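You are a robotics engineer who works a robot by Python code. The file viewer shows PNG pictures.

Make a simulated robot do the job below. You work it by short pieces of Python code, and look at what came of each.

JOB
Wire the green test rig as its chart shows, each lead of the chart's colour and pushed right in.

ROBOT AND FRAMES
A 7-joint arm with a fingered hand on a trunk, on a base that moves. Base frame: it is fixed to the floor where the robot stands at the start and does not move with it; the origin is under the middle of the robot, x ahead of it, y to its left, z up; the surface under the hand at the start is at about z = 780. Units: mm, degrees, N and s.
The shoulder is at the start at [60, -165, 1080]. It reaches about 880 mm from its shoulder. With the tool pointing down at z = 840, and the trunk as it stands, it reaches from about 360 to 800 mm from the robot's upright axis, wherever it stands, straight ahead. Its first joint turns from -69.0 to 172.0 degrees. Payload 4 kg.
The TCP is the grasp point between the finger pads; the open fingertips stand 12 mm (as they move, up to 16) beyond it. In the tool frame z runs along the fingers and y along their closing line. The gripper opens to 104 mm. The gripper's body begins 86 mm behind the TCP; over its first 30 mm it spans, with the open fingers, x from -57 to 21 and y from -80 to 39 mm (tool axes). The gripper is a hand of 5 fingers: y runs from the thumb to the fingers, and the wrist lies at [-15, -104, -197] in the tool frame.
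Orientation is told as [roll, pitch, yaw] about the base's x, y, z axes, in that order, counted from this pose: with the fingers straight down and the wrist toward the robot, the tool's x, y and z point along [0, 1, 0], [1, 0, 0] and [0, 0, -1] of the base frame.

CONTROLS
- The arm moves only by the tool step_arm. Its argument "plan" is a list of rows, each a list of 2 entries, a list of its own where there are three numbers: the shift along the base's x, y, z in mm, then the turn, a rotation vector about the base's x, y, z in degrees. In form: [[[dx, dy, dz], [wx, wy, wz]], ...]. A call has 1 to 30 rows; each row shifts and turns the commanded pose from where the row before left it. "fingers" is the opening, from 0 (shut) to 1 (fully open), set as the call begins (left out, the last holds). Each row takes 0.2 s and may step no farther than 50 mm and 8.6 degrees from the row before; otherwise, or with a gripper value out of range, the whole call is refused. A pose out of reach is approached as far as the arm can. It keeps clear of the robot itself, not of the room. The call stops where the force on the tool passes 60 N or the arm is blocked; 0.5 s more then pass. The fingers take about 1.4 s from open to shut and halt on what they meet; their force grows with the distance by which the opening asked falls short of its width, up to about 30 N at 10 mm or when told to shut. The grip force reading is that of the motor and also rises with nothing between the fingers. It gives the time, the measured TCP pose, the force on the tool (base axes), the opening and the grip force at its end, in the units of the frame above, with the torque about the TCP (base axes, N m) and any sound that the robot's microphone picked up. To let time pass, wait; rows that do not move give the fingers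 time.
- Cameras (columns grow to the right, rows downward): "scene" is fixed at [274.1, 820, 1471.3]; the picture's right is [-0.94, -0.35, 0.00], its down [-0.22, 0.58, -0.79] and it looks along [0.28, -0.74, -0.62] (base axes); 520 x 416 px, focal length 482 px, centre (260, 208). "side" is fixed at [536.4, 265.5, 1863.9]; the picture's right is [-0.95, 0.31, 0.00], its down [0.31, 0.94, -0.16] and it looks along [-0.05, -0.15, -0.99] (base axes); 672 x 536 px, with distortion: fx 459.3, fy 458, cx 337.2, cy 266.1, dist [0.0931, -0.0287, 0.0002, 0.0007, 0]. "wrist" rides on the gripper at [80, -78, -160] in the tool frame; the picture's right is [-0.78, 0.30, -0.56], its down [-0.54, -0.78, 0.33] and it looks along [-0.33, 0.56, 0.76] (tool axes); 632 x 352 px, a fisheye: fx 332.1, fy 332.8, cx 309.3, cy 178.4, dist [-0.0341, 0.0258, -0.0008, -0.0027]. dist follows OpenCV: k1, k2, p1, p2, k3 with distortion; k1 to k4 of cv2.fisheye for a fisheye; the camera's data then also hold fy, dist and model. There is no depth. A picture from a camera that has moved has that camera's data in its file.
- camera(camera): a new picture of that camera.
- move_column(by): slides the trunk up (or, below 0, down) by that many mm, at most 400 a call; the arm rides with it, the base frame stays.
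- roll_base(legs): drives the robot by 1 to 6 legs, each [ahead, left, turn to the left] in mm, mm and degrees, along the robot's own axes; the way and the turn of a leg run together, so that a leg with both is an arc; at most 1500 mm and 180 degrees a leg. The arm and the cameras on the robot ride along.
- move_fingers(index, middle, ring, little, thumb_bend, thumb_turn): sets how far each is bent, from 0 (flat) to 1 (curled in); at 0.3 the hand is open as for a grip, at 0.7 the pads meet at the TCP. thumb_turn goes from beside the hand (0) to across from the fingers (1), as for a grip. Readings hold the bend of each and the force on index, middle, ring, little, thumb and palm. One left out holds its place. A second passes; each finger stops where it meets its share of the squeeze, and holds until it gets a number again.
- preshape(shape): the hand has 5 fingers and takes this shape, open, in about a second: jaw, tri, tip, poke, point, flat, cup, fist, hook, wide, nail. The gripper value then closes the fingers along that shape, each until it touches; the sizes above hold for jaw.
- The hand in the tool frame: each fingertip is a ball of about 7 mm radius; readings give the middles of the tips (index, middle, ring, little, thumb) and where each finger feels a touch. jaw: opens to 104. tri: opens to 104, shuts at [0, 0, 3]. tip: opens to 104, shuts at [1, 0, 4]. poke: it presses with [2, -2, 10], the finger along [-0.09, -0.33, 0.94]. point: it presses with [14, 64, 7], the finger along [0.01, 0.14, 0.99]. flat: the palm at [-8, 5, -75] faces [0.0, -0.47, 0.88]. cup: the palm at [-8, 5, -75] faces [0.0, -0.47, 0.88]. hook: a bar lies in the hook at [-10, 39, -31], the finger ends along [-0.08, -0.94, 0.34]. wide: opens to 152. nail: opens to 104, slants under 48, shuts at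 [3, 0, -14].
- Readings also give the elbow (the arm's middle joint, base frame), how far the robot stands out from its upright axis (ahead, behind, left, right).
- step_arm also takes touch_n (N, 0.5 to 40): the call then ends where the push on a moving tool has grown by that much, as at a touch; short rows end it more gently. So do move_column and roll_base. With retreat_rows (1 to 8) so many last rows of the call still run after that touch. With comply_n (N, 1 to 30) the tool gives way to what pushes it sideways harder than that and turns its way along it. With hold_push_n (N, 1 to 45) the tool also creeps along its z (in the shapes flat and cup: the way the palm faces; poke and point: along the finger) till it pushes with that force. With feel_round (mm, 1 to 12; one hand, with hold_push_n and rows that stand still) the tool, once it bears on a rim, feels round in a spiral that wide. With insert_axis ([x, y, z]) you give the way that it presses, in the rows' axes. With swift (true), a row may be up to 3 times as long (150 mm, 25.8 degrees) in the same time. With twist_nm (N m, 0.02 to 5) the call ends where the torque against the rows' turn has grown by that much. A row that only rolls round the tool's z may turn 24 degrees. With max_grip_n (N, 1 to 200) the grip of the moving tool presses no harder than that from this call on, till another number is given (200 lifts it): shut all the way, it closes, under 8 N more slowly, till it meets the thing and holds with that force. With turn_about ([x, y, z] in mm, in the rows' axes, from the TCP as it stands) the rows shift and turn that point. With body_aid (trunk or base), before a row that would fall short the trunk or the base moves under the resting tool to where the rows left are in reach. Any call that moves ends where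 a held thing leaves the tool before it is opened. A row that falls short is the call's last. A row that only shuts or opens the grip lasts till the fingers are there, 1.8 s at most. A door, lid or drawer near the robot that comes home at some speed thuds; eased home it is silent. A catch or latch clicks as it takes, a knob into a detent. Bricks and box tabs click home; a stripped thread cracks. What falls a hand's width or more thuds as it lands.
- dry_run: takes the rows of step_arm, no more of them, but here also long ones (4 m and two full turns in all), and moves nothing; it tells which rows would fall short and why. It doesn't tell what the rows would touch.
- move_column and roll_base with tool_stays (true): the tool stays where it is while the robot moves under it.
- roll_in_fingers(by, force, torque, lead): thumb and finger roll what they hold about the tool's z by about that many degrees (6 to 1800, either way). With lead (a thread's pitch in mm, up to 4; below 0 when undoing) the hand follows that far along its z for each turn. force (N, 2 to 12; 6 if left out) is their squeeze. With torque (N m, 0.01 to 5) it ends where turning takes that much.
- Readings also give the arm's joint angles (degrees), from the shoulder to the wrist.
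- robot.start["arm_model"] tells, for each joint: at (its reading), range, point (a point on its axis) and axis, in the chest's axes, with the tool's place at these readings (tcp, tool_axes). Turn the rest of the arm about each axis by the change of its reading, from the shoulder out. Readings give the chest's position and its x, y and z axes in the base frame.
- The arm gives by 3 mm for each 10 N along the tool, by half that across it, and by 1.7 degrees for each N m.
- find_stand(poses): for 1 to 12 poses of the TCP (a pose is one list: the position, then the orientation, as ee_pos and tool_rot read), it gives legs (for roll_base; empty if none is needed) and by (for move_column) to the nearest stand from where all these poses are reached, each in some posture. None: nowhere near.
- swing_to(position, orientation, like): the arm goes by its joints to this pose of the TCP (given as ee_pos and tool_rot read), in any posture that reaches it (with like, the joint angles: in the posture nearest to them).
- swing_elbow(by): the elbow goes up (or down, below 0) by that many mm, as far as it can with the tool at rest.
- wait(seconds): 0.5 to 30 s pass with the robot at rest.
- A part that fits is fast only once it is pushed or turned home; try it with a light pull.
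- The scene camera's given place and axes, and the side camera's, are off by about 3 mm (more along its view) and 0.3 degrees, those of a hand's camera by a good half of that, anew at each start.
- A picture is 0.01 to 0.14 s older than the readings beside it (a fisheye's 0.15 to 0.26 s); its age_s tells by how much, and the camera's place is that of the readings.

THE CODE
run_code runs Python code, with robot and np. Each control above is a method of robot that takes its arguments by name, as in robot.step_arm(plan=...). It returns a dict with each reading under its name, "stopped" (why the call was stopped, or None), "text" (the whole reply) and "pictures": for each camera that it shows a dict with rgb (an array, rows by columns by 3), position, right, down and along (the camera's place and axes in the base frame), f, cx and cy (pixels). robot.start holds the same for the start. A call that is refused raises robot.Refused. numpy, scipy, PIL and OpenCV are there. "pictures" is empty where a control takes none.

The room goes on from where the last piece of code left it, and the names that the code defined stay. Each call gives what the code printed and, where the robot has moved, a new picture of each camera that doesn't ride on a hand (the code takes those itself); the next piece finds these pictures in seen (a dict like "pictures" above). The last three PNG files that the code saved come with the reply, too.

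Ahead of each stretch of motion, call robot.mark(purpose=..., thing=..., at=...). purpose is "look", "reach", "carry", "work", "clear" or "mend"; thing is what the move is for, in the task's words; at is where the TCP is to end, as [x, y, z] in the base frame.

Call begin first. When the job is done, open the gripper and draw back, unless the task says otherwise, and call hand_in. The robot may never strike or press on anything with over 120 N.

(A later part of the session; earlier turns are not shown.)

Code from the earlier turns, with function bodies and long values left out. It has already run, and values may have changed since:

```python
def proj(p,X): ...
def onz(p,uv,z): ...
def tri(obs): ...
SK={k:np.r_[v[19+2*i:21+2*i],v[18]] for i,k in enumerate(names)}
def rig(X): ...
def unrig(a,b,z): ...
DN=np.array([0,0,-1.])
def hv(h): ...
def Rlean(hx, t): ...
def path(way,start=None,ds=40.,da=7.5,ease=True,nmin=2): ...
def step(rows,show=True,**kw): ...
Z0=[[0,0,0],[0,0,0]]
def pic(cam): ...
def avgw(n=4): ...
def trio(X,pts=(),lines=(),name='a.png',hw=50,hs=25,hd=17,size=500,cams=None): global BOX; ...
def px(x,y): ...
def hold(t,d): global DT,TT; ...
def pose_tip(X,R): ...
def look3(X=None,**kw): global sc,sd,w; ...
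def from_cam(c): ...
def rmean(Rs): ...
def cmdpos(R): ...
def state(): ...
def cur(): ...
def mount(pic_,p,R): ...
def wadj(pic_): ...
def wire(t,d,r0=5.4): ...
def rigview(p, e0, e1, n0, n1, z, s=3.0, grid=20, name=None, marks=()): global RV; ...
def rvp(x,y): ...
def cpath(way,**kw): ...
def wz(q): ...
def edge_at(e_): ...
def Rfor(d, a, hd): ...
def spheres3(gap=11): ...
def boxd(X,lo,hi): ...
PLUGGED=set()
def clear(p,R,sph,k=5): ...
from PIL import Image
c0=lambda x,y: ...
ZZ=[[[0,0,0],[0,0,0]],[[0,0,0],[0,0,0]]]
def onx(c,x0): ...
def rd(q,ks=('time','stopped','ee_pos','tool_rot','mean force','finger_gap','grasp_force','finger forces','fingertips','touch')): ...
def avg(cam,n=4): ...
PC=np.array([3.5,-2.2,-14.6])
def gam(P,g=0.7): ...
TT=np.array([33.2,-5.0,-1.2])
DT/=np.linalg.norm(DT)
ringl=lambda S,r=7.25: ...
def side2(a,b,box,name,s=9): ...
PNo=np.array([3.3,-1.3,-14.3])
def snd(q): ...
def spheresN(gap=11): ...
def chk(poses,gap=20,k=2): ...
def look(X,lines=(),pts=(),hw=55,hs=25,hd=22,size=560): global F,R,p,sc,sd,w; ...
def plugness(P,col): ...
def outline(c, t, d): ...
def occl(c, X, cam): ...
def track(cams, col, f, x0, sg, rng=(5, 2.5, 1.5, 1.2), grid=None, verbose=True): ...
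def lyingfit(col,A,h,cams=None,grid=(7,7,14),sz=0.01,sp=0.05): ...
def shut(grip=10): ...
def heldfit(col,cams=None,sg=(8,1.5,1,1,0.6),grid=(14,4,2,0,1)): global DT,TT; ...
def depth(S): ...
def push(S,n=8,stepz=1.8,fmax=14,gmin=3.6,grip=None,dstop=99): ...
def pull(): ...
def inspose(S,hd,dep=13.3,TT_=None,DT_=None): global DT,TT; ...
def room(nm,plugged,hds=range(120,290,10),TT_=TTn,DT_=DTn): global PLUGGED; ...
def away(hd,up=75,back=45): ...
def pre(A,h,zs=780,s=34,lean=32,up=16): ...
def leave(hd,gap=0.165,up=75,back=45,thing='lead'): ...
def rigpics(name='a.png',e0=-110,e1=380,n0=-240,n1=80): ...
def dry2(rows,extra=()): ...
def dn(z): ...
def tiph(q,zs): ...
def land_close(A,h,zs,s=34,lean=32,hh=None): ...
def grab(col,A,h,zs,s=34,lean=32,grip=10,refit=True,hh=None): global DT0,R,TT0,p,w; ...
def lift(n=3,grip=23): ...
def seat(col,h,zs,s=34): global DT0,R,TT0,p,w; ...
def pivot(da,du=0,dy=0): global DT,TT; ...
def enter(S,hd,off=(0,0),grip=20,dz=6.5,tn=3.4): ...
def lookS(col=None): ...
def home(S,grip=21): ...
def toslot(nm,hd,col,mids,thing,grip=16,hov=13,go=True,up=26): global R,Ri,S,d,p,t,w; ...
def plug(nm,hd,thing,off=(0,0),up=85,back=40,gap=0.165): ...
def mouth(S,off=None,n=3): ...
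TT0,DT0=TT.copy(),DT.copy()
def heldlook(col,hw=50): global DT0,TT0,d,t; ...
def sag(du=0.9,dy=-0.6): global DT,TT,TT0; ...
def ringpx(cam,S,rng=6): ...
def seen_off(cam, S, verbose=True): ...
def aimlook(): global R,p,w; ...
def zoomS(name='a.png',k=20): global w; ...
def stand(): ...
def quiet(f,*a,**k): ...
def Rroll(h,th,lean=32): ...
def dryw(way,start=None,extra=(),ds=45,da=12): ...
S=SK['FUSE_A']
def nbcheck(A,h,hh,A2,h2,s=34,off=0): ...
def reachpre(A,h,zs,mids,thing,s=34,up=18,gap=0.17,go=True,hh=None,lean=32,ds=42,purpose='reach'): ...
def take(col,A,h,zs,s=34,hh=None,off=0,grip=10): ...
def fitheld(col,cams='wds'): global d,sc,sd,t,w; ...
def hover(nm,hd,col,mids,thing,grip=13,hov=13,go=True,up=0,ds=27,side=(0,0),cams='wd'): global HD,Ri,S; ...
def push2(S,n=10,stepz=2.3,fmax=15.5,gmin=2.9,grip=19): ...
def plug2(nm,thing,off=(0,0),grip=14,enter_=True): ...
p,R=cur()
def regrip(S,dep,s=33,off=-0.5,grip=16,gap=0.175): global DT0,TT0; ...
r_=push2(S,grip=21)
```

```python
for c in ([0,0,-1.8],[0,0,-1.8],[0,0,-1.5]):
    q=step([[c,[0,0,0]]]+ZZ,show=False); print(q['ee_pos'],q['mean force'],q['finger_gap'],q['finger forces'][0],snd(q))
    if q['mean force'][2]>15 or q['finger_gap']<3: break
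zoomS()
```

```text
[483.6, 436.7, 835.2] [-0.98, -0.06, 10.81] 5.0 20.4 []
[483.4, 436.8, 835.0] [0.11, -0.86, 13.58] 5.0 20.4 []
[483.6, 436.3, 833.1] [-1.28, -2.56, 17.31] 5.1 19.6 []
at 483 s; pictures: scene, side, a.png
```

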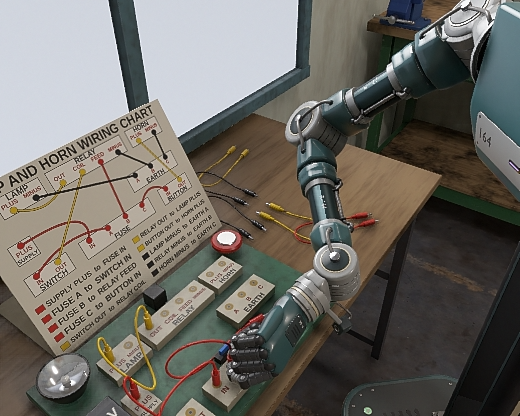

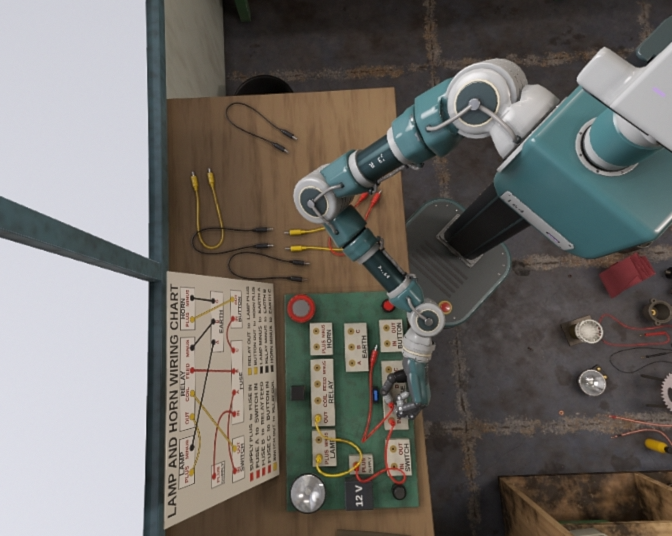

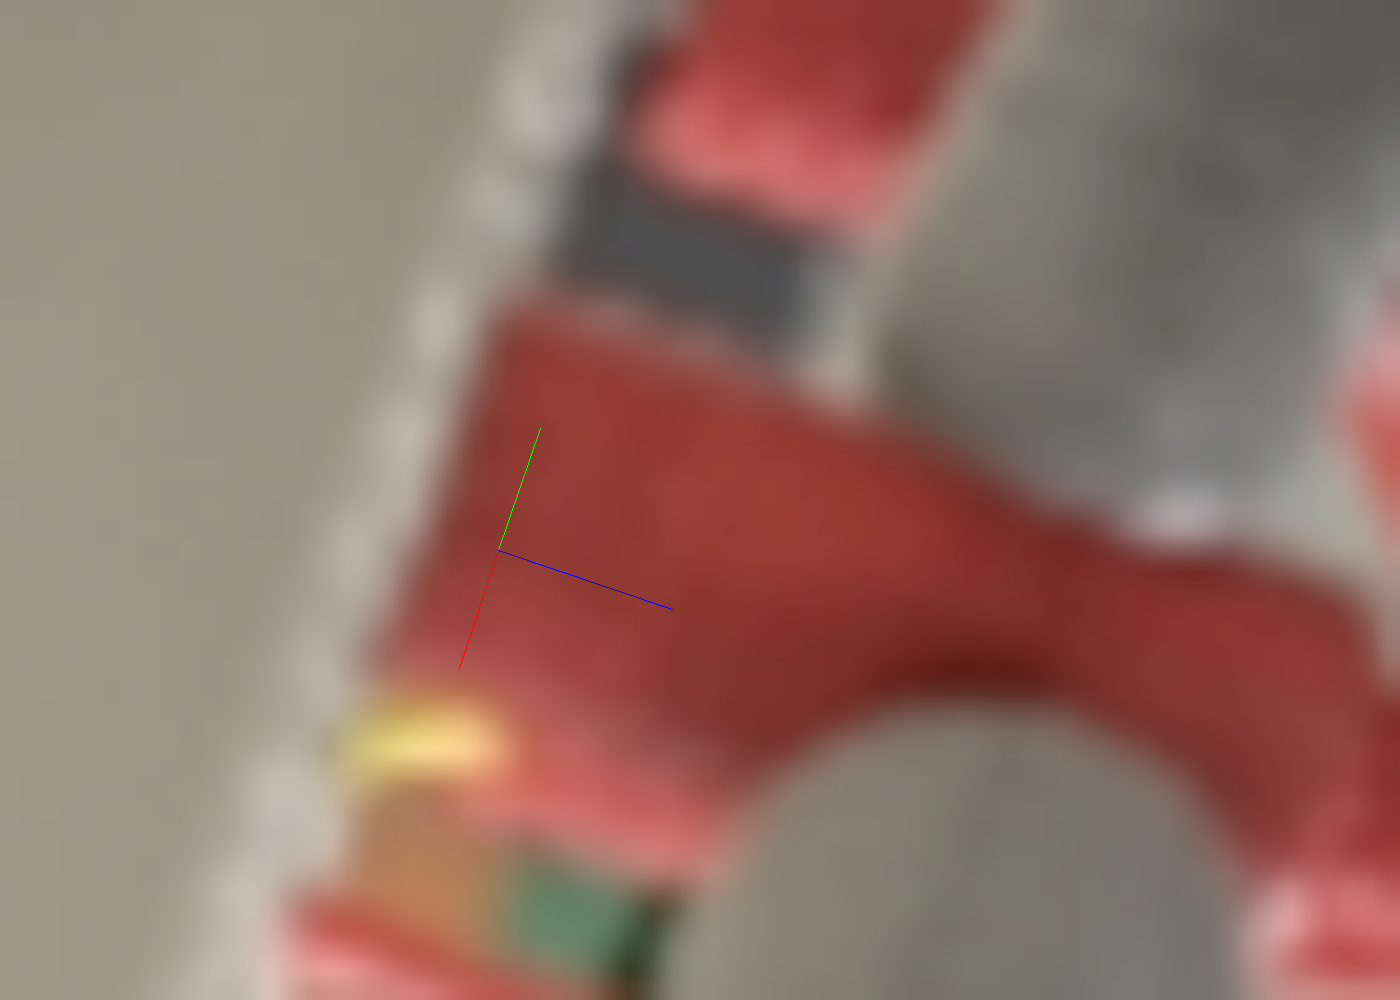

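```python
q=step([[[0,0,3.0],[0,0,0]]]*3+ZZ,show=False); print(q['mean force'])
for i in range(4):
    if q['mean force'][2]<-1.8: break
    q=step([[[0,0,1.6],[0,0,0]]]+ZZ,show=False); print(q['mean force'],q['finger_gap'])
PLUGGED.add('FUSE_A'); zoomS()
def roomP(nm,leans=(-45,-30,-15),hds=range(130,290,15),s=35,gap=18):
    sv=set(PLUGGED); PLUGGED.discard(nm); st=stand()
    for ln in leans:
        out=[]
        for hd in hds:
            Rr=Rlean(hd,ln); pp=SK[nm]+[0,0,s-13.6]-Rr@PC; c=clear(pp,Rr,spheresN(gap),1)[0]; out.append('%d:%.0f'%(hd,c[0]))
        print(nm,ln,' '.join(out))
    PLUGGED.update(sv)
for nm in ['FUSE_IN','SUPPLY_PLUS','LAMP_PLUS','RELAY_OUT']: roomP(nm)
```

```text
[-1.2, 0.64, 3.73]
[-0.6, 1.87, 1.8] 4.2
[-0.5, 2.08, 0.13] 4.0
[-1.84, 0.29, 0.23] 4.0
[-1.31, 0.77, -2.48] 3.4
FUSE_IN -45 130:10 145:1 160:-8 175:-11 190:-7 205:1 220:8 235:14 250:14 265:14 280:12
FUSE_IN -30 130:9 145:-0 160:-9 175:-10 190:-5 205:4 220:14 235:14 250:14 265:14 280:14
FUSE_IN -15 130:8 145:-2 160:-11 175:-8 190:-0 205:9 220:14 235:14 250:14 265:14 280:14
SUPPLY_PLUS -45 130:1 145:1 160:1 175:1 190:1 205:1 220:4 235:10 250:14 265:12 280:7
SUPPLY_PLUS -30 130:2 145:2 160:1 175:1 190:2 205:2 220:4 235:9 250:14 265:12 280:6
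SUPPLY_PLUS -15 130:2 145:1 160:0 175:0 190:2 205:2 220:4 235:8 250:14 265:12 280:6
LAMP_PLUS -45 130:-8 145:-8 160:-8 175:-8 190:-5 205:2 220:8 235:12 250:14 265:12 280:-14
LAMP_PLUS -30 130:-8 145:-8 160:-8 175:-8 190:-6 205:1 220:8 235:12 250:14 265:12 280:2
LAMP_PLUS -15 130:-8 145:-8 160:-8 175:-8 190:-7 205:0 220:8 235:12 250:14 265:10 280:1
RELAY_OUT -45 130:14 145:14 160:14 175:14 190:11 205:7 220:10 235:14 250:14 265:12 280:-14
RELAY_OUT -30 130:14 145:14 160:14 175:14 190:10 205:8 220:11 235:14 250:14 265:14 280:14
RELAY_OUT -15 130:14 145:14 160:14 175:14 190:10 205:8 220:13 235:14 250:14 265:14 280:14
at 487 s; pictures: scene, side, a.png
```

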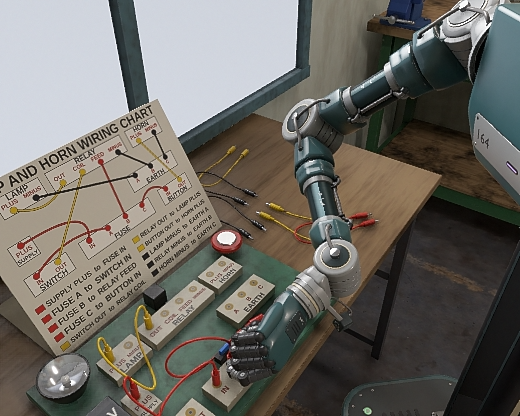

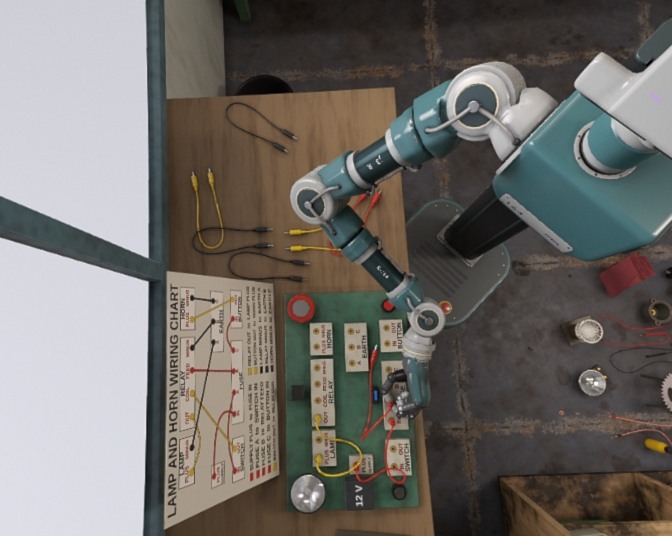

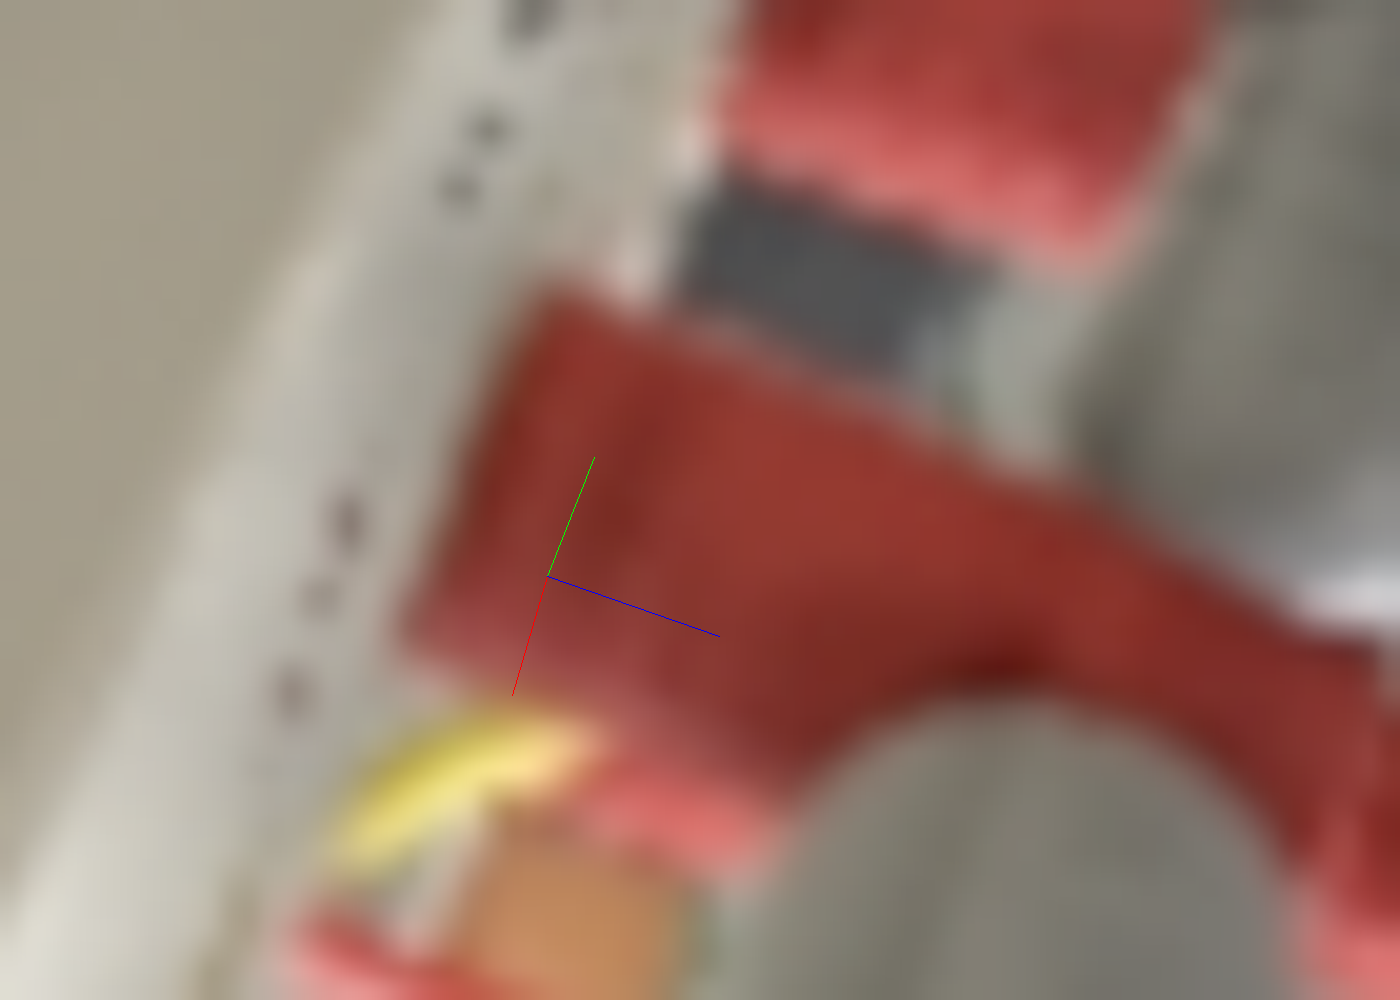

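```python
leave(200,thing='red lead, FUSE A',up=80,back=45); rigpics('a.png')
w=avgw(3); sd=avg('side',4); sc=avg('scene',4)
Image.fromarray(gam(w,0.8)['rgb']).resize((1580,880),Image.BICUBIC).save('b.png')
rigview(sd,-30,330,-210,-20,810,s=4.5,grid=20,name='c.png')
```

```text
left [0.3, -0.4, 0.5] [0.0, 0.0, 0.0, 0.0, 0.1, 0.0] []
at 491 s; pictures: scene, side, a.png, b.png, c.png
```

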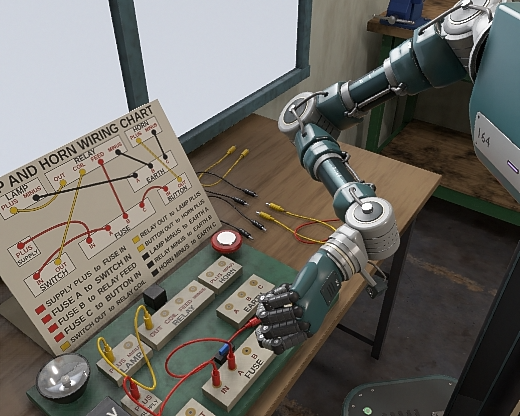

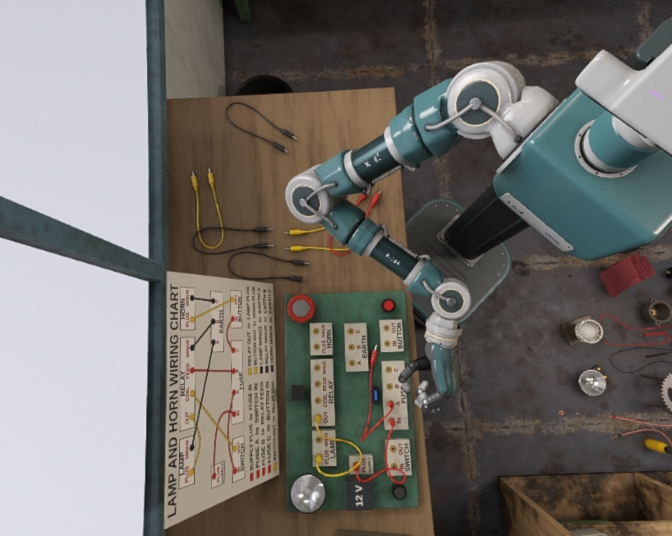

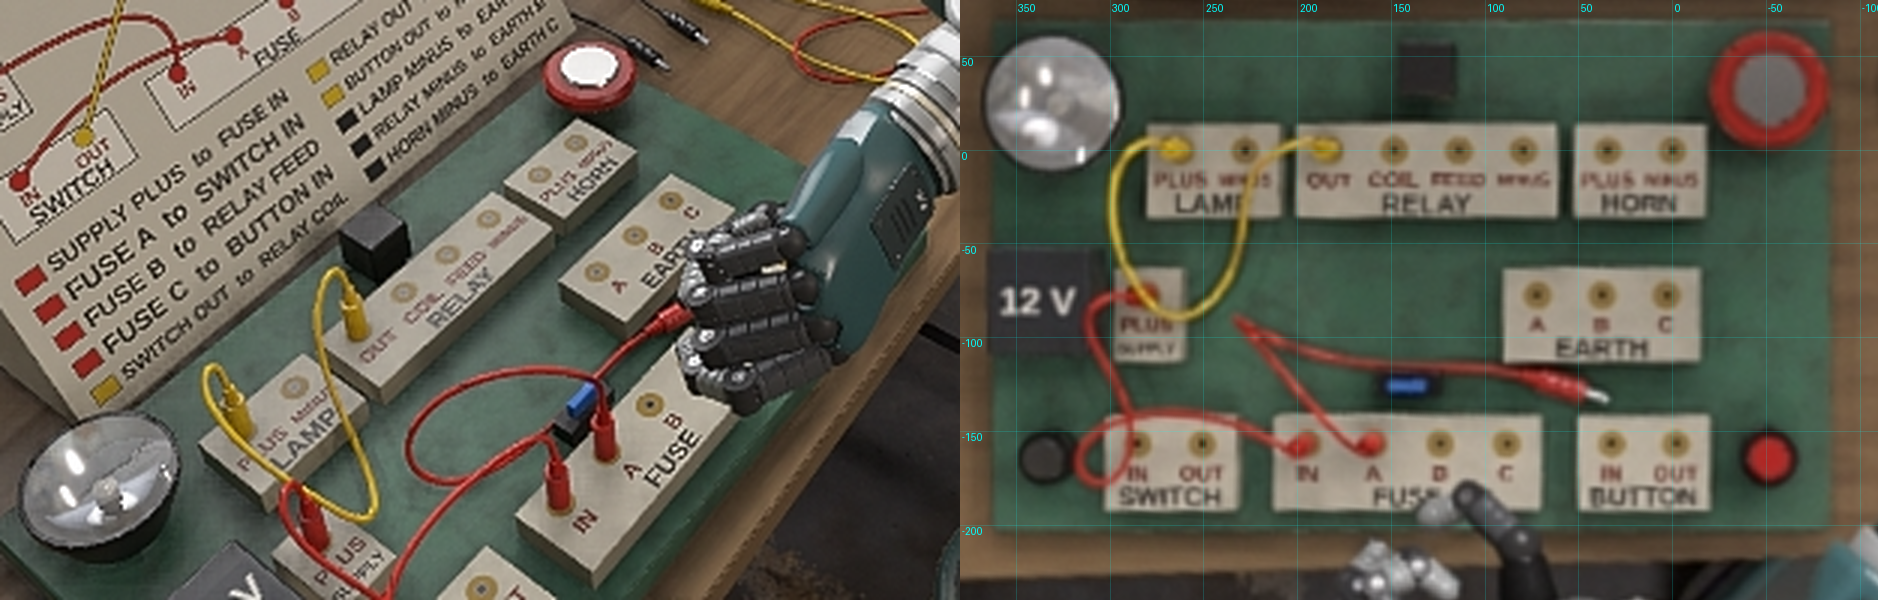

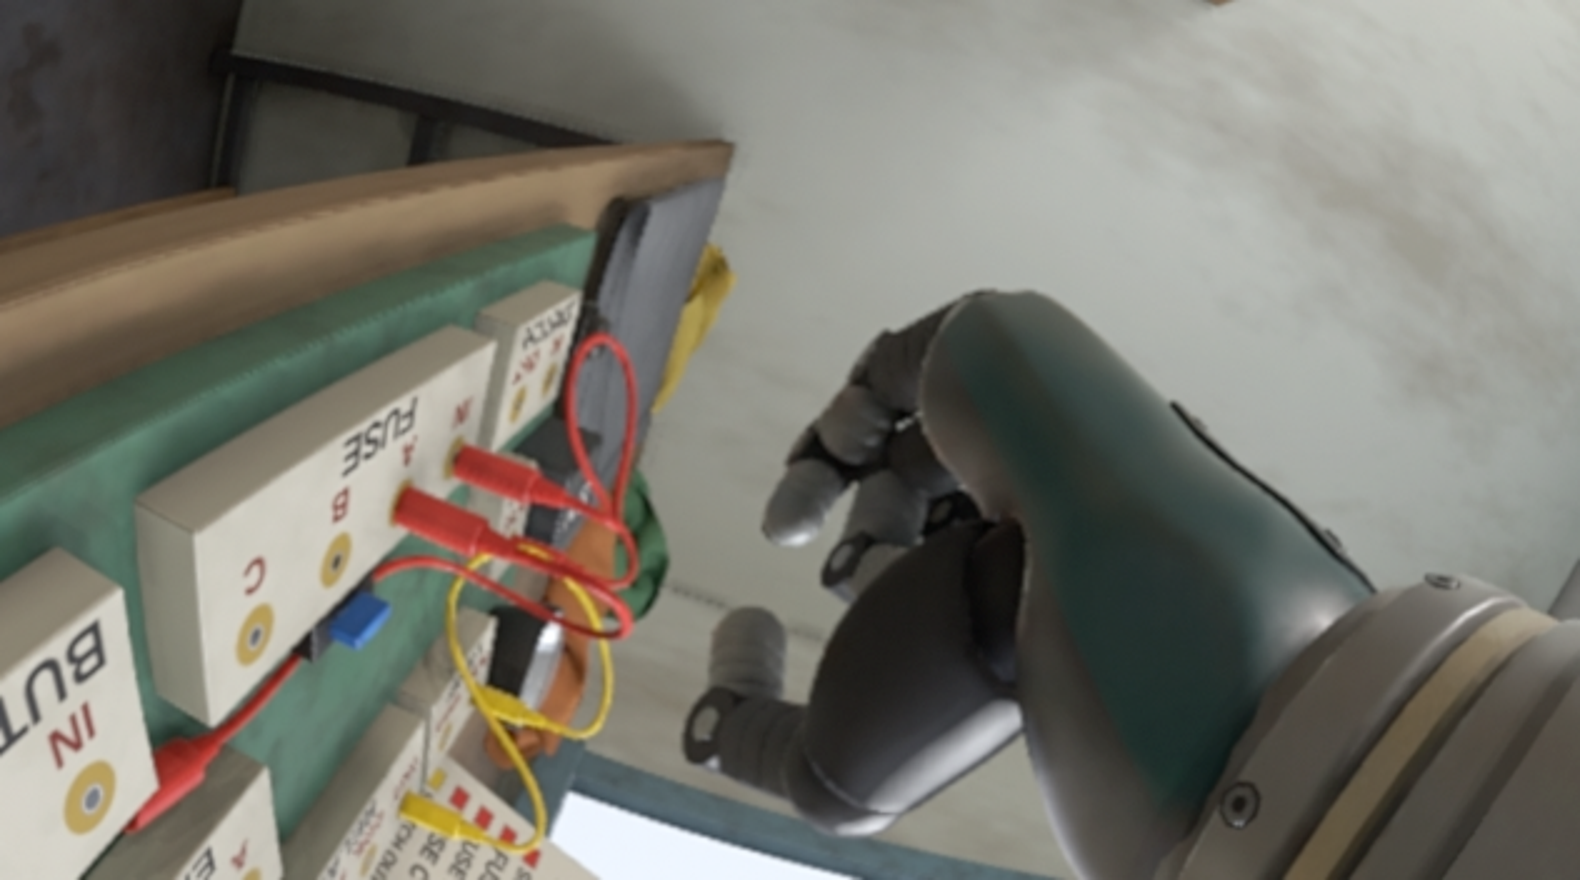

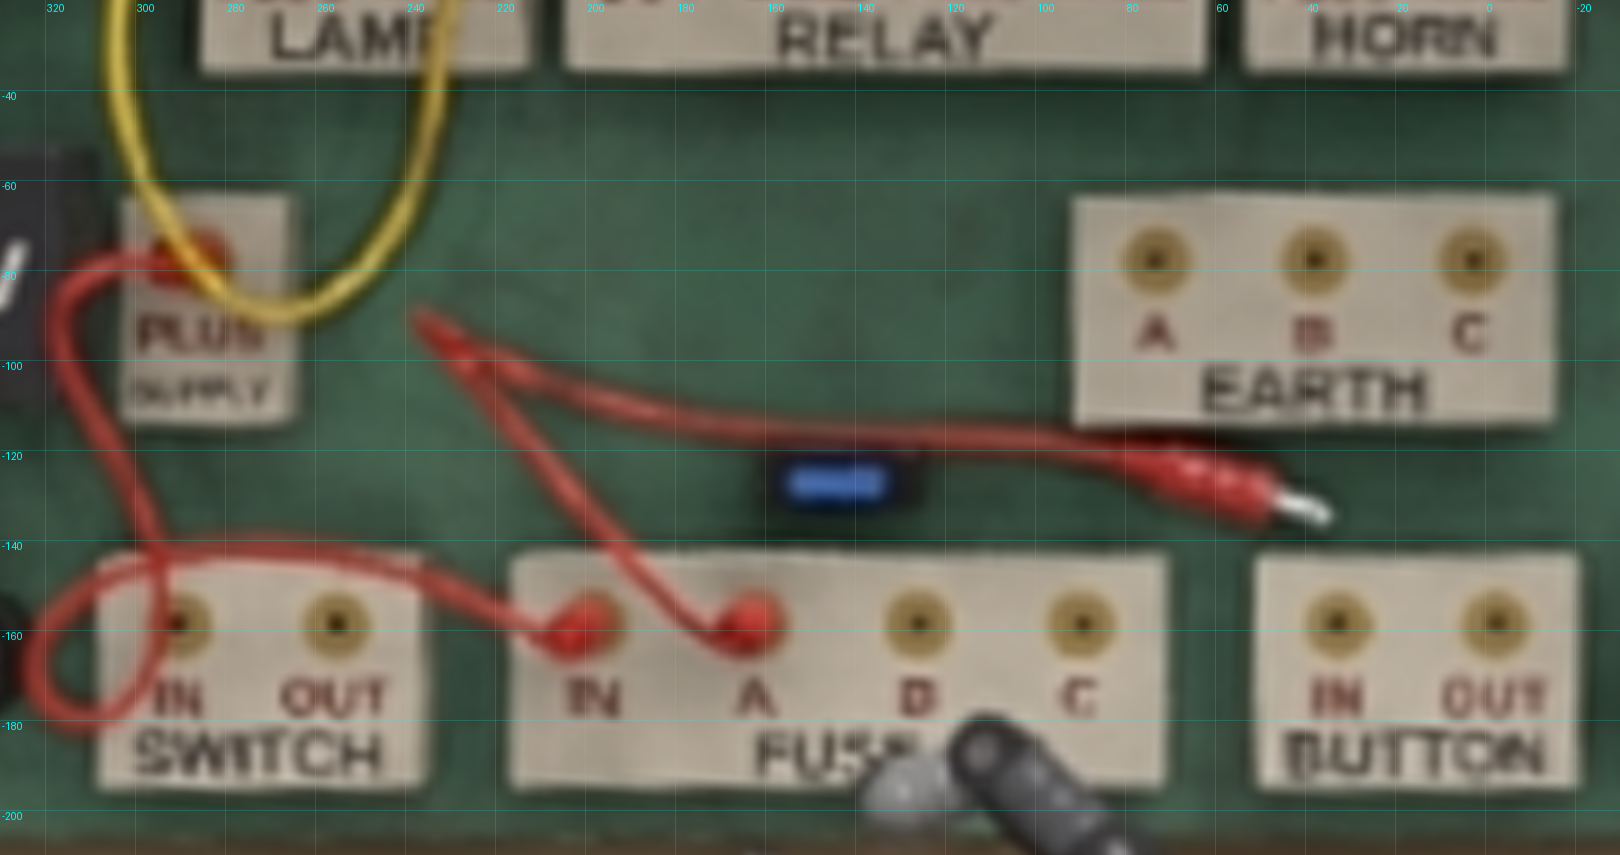

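```python
def sc_px(x,y): return np.array([30+(x+0.5)/3-0.5,216+(y+0.5)/3-0.5])
def cord3(pts_scene,line_rig,zref=810):
    # each scene point: the height at which its ray meets the cord's line in the top picture
    Lr=np.array(line_rig,float); T=np.r_[0,np.cumsum(np.linalg.norm(np.diff(Lr,axis=0),axis=1))]; tt=np.linspace(0,T[-1],300)
    U=proj(sd,[unrig(np.interp(x,T,Lr[:,0]),np.interp(x,T,Lr[:,1]),zref) for x in tt]); out=[]
    for uv in pts_scene:
        zs=np.arange(800,930,0.5); X=np.array([onz(sc,uv,z)[0] for z in zs]); V=proj(sd,X); D=np.linalg.norm(V[:,None]-U[None],axis=2).min(1); i=D.argmin(); out.append(X[i]); print(rig(X[i]),'%.1f'%D[i])
    return np.array(out)
C3=cord3([sc_px(*x) for x in [(598,380),(575,372),(540,370),(500,375),(460,388),(425,410),(408,437)]],[(168,-162),(176,-159),(188,-146),(201,-130),(217,-110),(230,-96),(238,-89)])
```

```text
[ 159.63 -154.68  876.  ] 0.1
[ 168.15 -147.87  886.  ] 0.1
[ 178.72 -134.95  888.5 ] 0.0
[ 191.18 -120.08  886.  ] 0.1
[ 204.67 -105.46  878.5 ] 0.1
[218.55 -93.68 866.5 ] 0.1
[227.94 -88.88 851.  ] 0.0
at 491 s; pictures: none, as the robot has not moved
```

```python
Cc=unrig(197,-113,883); Rh=Rlean(205,5); pg=Cc-[0,0,13]-Rh@PNo
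p,R=cur(); way=[(p*0.5+pg*0.5+[0,0,50],Rlean(203,-28)),(pg+[0,0,38],Rh),(pg,Rh)]
rows,poses=path(way,ds=28,da=7.5); chk(poses,27)
if dry2(rows):
    robot.mark(purpose='mend',thing='red lead, loose plug in the gap',at=pg.tolist())
    q=step(rows+ZZ,fingers=0.26,show=False); rd(q,('stopped','mean force','finger_gap','finger forces'))
    look(Cc,pts=list(C3),hw=80,hs=40,hd=35,size=620)
```

```text
least clearance [((25.3, 'itip', 'FUSE_IN'), 12), ((30.7, 'itip', 'FUSE_IN'), 11), ((47.9, 'itip', 'FUSE_IN'), 10)]
stopped None; mean force [0.09, -0.29, -0.19]; finger_gap 26.3; finger forces [0.0, 0.0, 0.0, 0.0, 0.0, 0.0]
at 494 s; pictures: scene, side, a.png
```

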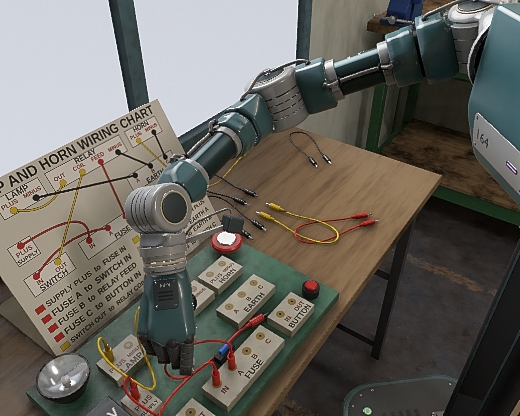

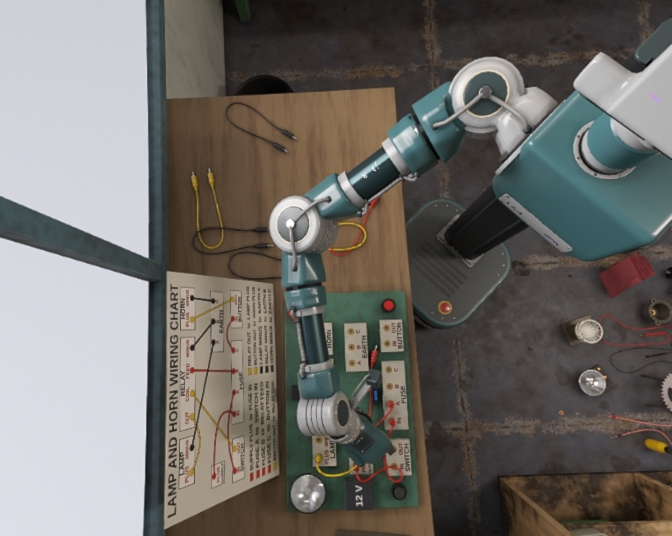

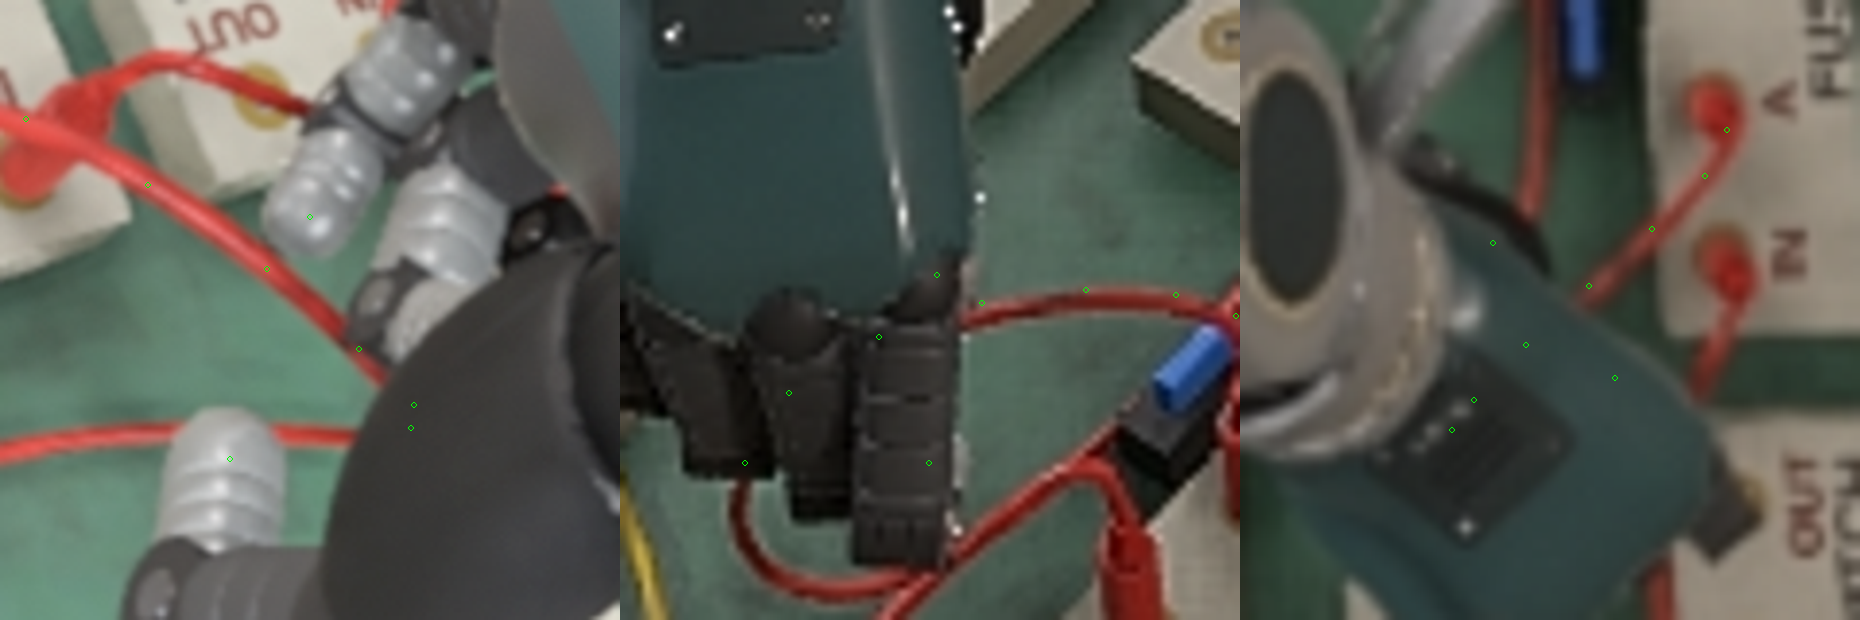

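```python
def ringpose(e,n,z,hd,ln=0):
    Rr=Rlean(hd,ln); return (unrig(e,n,z)-Rr@(PC+[0,0,-5]),Rr)
way=[ringpose(170,-108,915,190),ringpose(110,-97,965,160),ringpose(48,-88,1008,140)]
rows,poses=path(way,ds=5,da=2.2,ease=False); print(len(rows))
if dry2(rows):
    q=step([Z0],fingers=0.0,max_grip_n=12,show=False); rd(q,('finger_gap','finger forces'))
    robot.mark(purpose='mend',thing='red lead, loose plug to the EARTH block',at=way[-1][0].tolist())
    q=step(rows,touch_n=5,show=False); rd(q,('time','stopped','ee_pos','wrist_force','finger_gap','finger forces'))
    rigpics('a.png'); w=avgw(1); Image.fromarray(gam(w,0.8)['rgb']).resize((1264,704),Image.BICUBIC).save('b.png')
```

```text
42
finger_gap 0.0; finger forces [0.0, 0.1, 0.1, 0.1, 0.0, 0.0]
time 504.7; stopped None; ee_pos [509.5, 301.7, 988.4]; wrist_force [-0.6, 1.3, -1.6]; finger_gap 0.0; finger forces [0.1, 0.0, 0.0, 0.0, 0.0, 0.0]
at 507 s; pictures: scene, side, a.png, b.png
```

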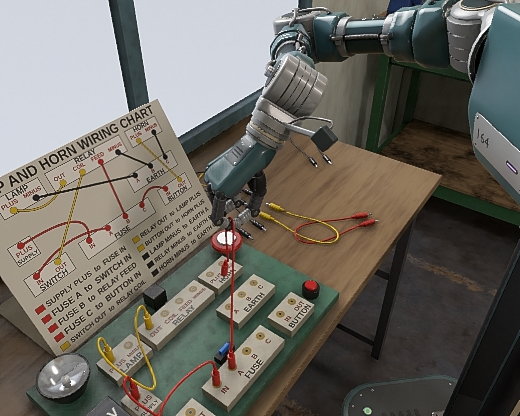

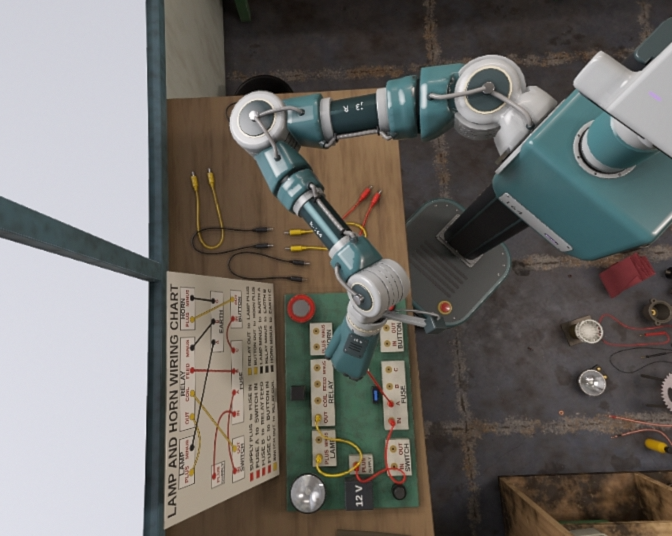

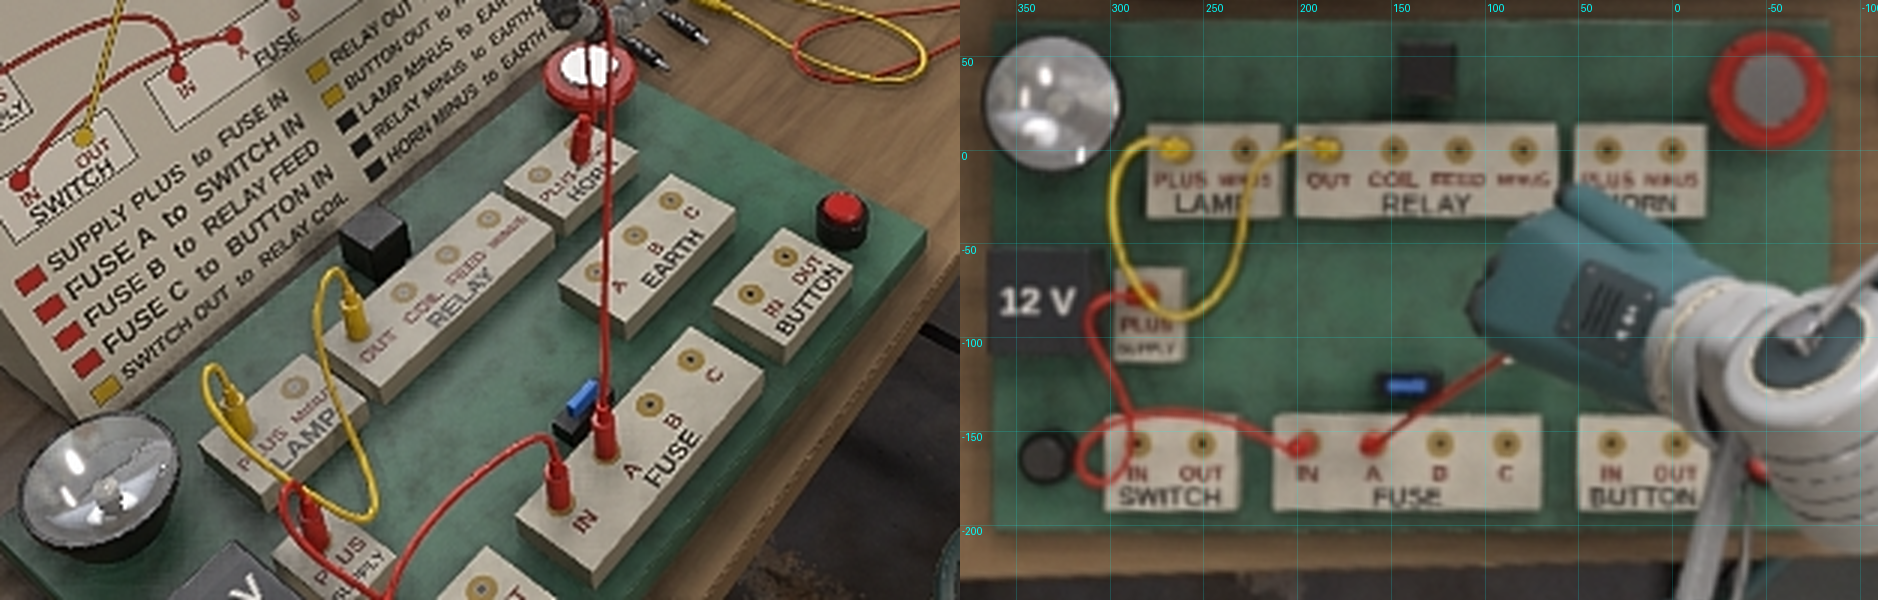

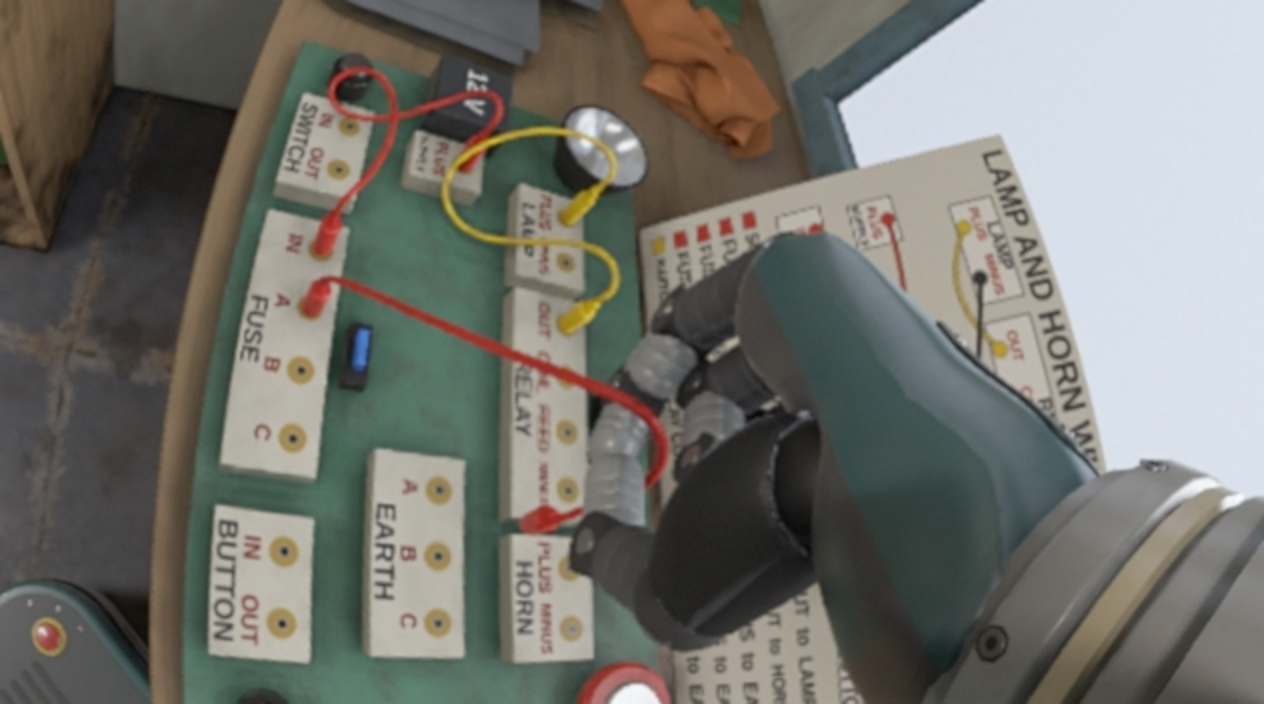

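```python
w=avgw(1); sc=pic('scene')
X=tri([(sc,sc_px(581,148)),(w,np.array([540,520])/2)]); print(X)
Xb=X[0] if isinstance(X,tuple) else X; print(rig(Xb))
trio(Xb,pts=[Xb],hw=40,hs=25,hd=25,size=500,cams=(w,sc,sd))
```

```text
(array([541.83, 293.99, 885.47]), [0.2545595081503443, 0.2545595081502575])
[ 49.92 -51.3  885.47]
at 509 s; pictures: a.png
```

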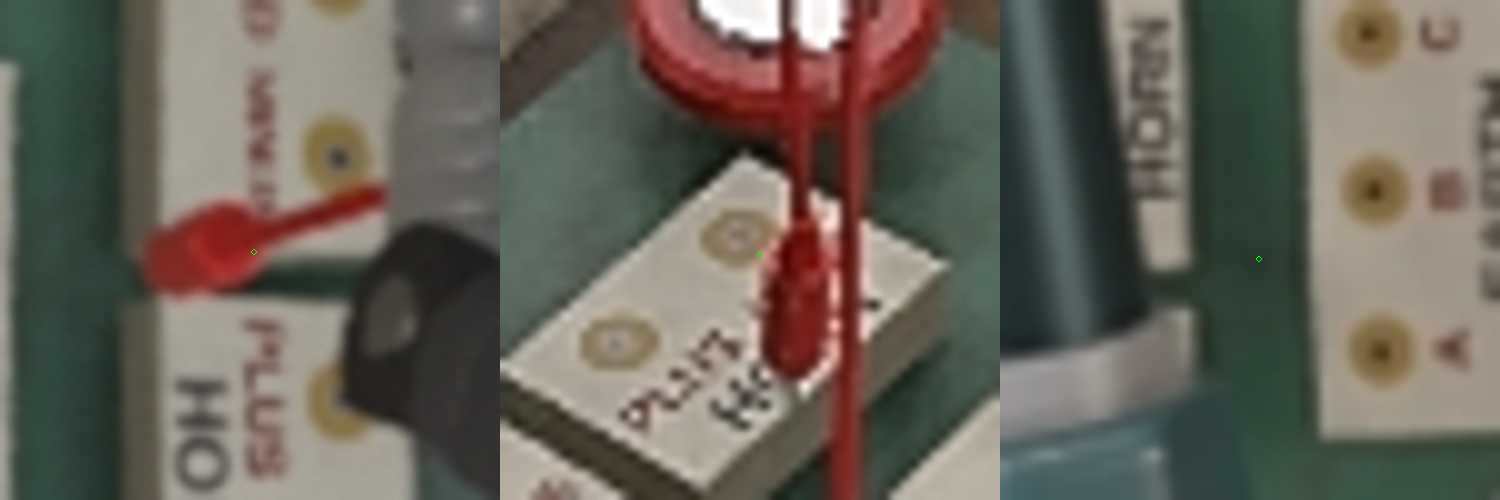

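```python
way=[ringpose(24,-122,992,138),ringpose(22,-124,968,136),ringpose(48,-116,935,128),ringpose(90,-104,895,118),ringpose(122,-94,866,112)]
rows,poses=path(way,ds=11,da=4); chk(poses,5); print(len(rows))
if dry2(rows):
    robot.mark(purpose='mend',thing='red lead, loose plug to the EARTH block',at=way[-1][0].tolist())
    q=step(rows+ZZ,show=False); rd(q,('time','stopped','ee_pos','mean force','finger_gap','finger forces'))
    rigpics('a.png'); w=avgw(1); Image.fromarray(gam(w,0.8)['rgb']).resize((1264,704),Image.BICUBIC).save('b.png')
```

```text
least clearance [((35.6, 'ttip', 'fuse'), 20), ((38.2, 'ttip', 'fuse'), 19), ((45.4, 'ttip', 'fuse'), 18)]
20
time 516.0; stopped None; ee_pos [523.0, 373.2, 848.1]; mean force [0.01, 0.05, -0.04]; finger_gap 0.0; finger forces [0.0, 0.0, 0.0, 0.0, 0.0, 0.1]
at 518 s; pictures: scene, side, a.png, b.png
```

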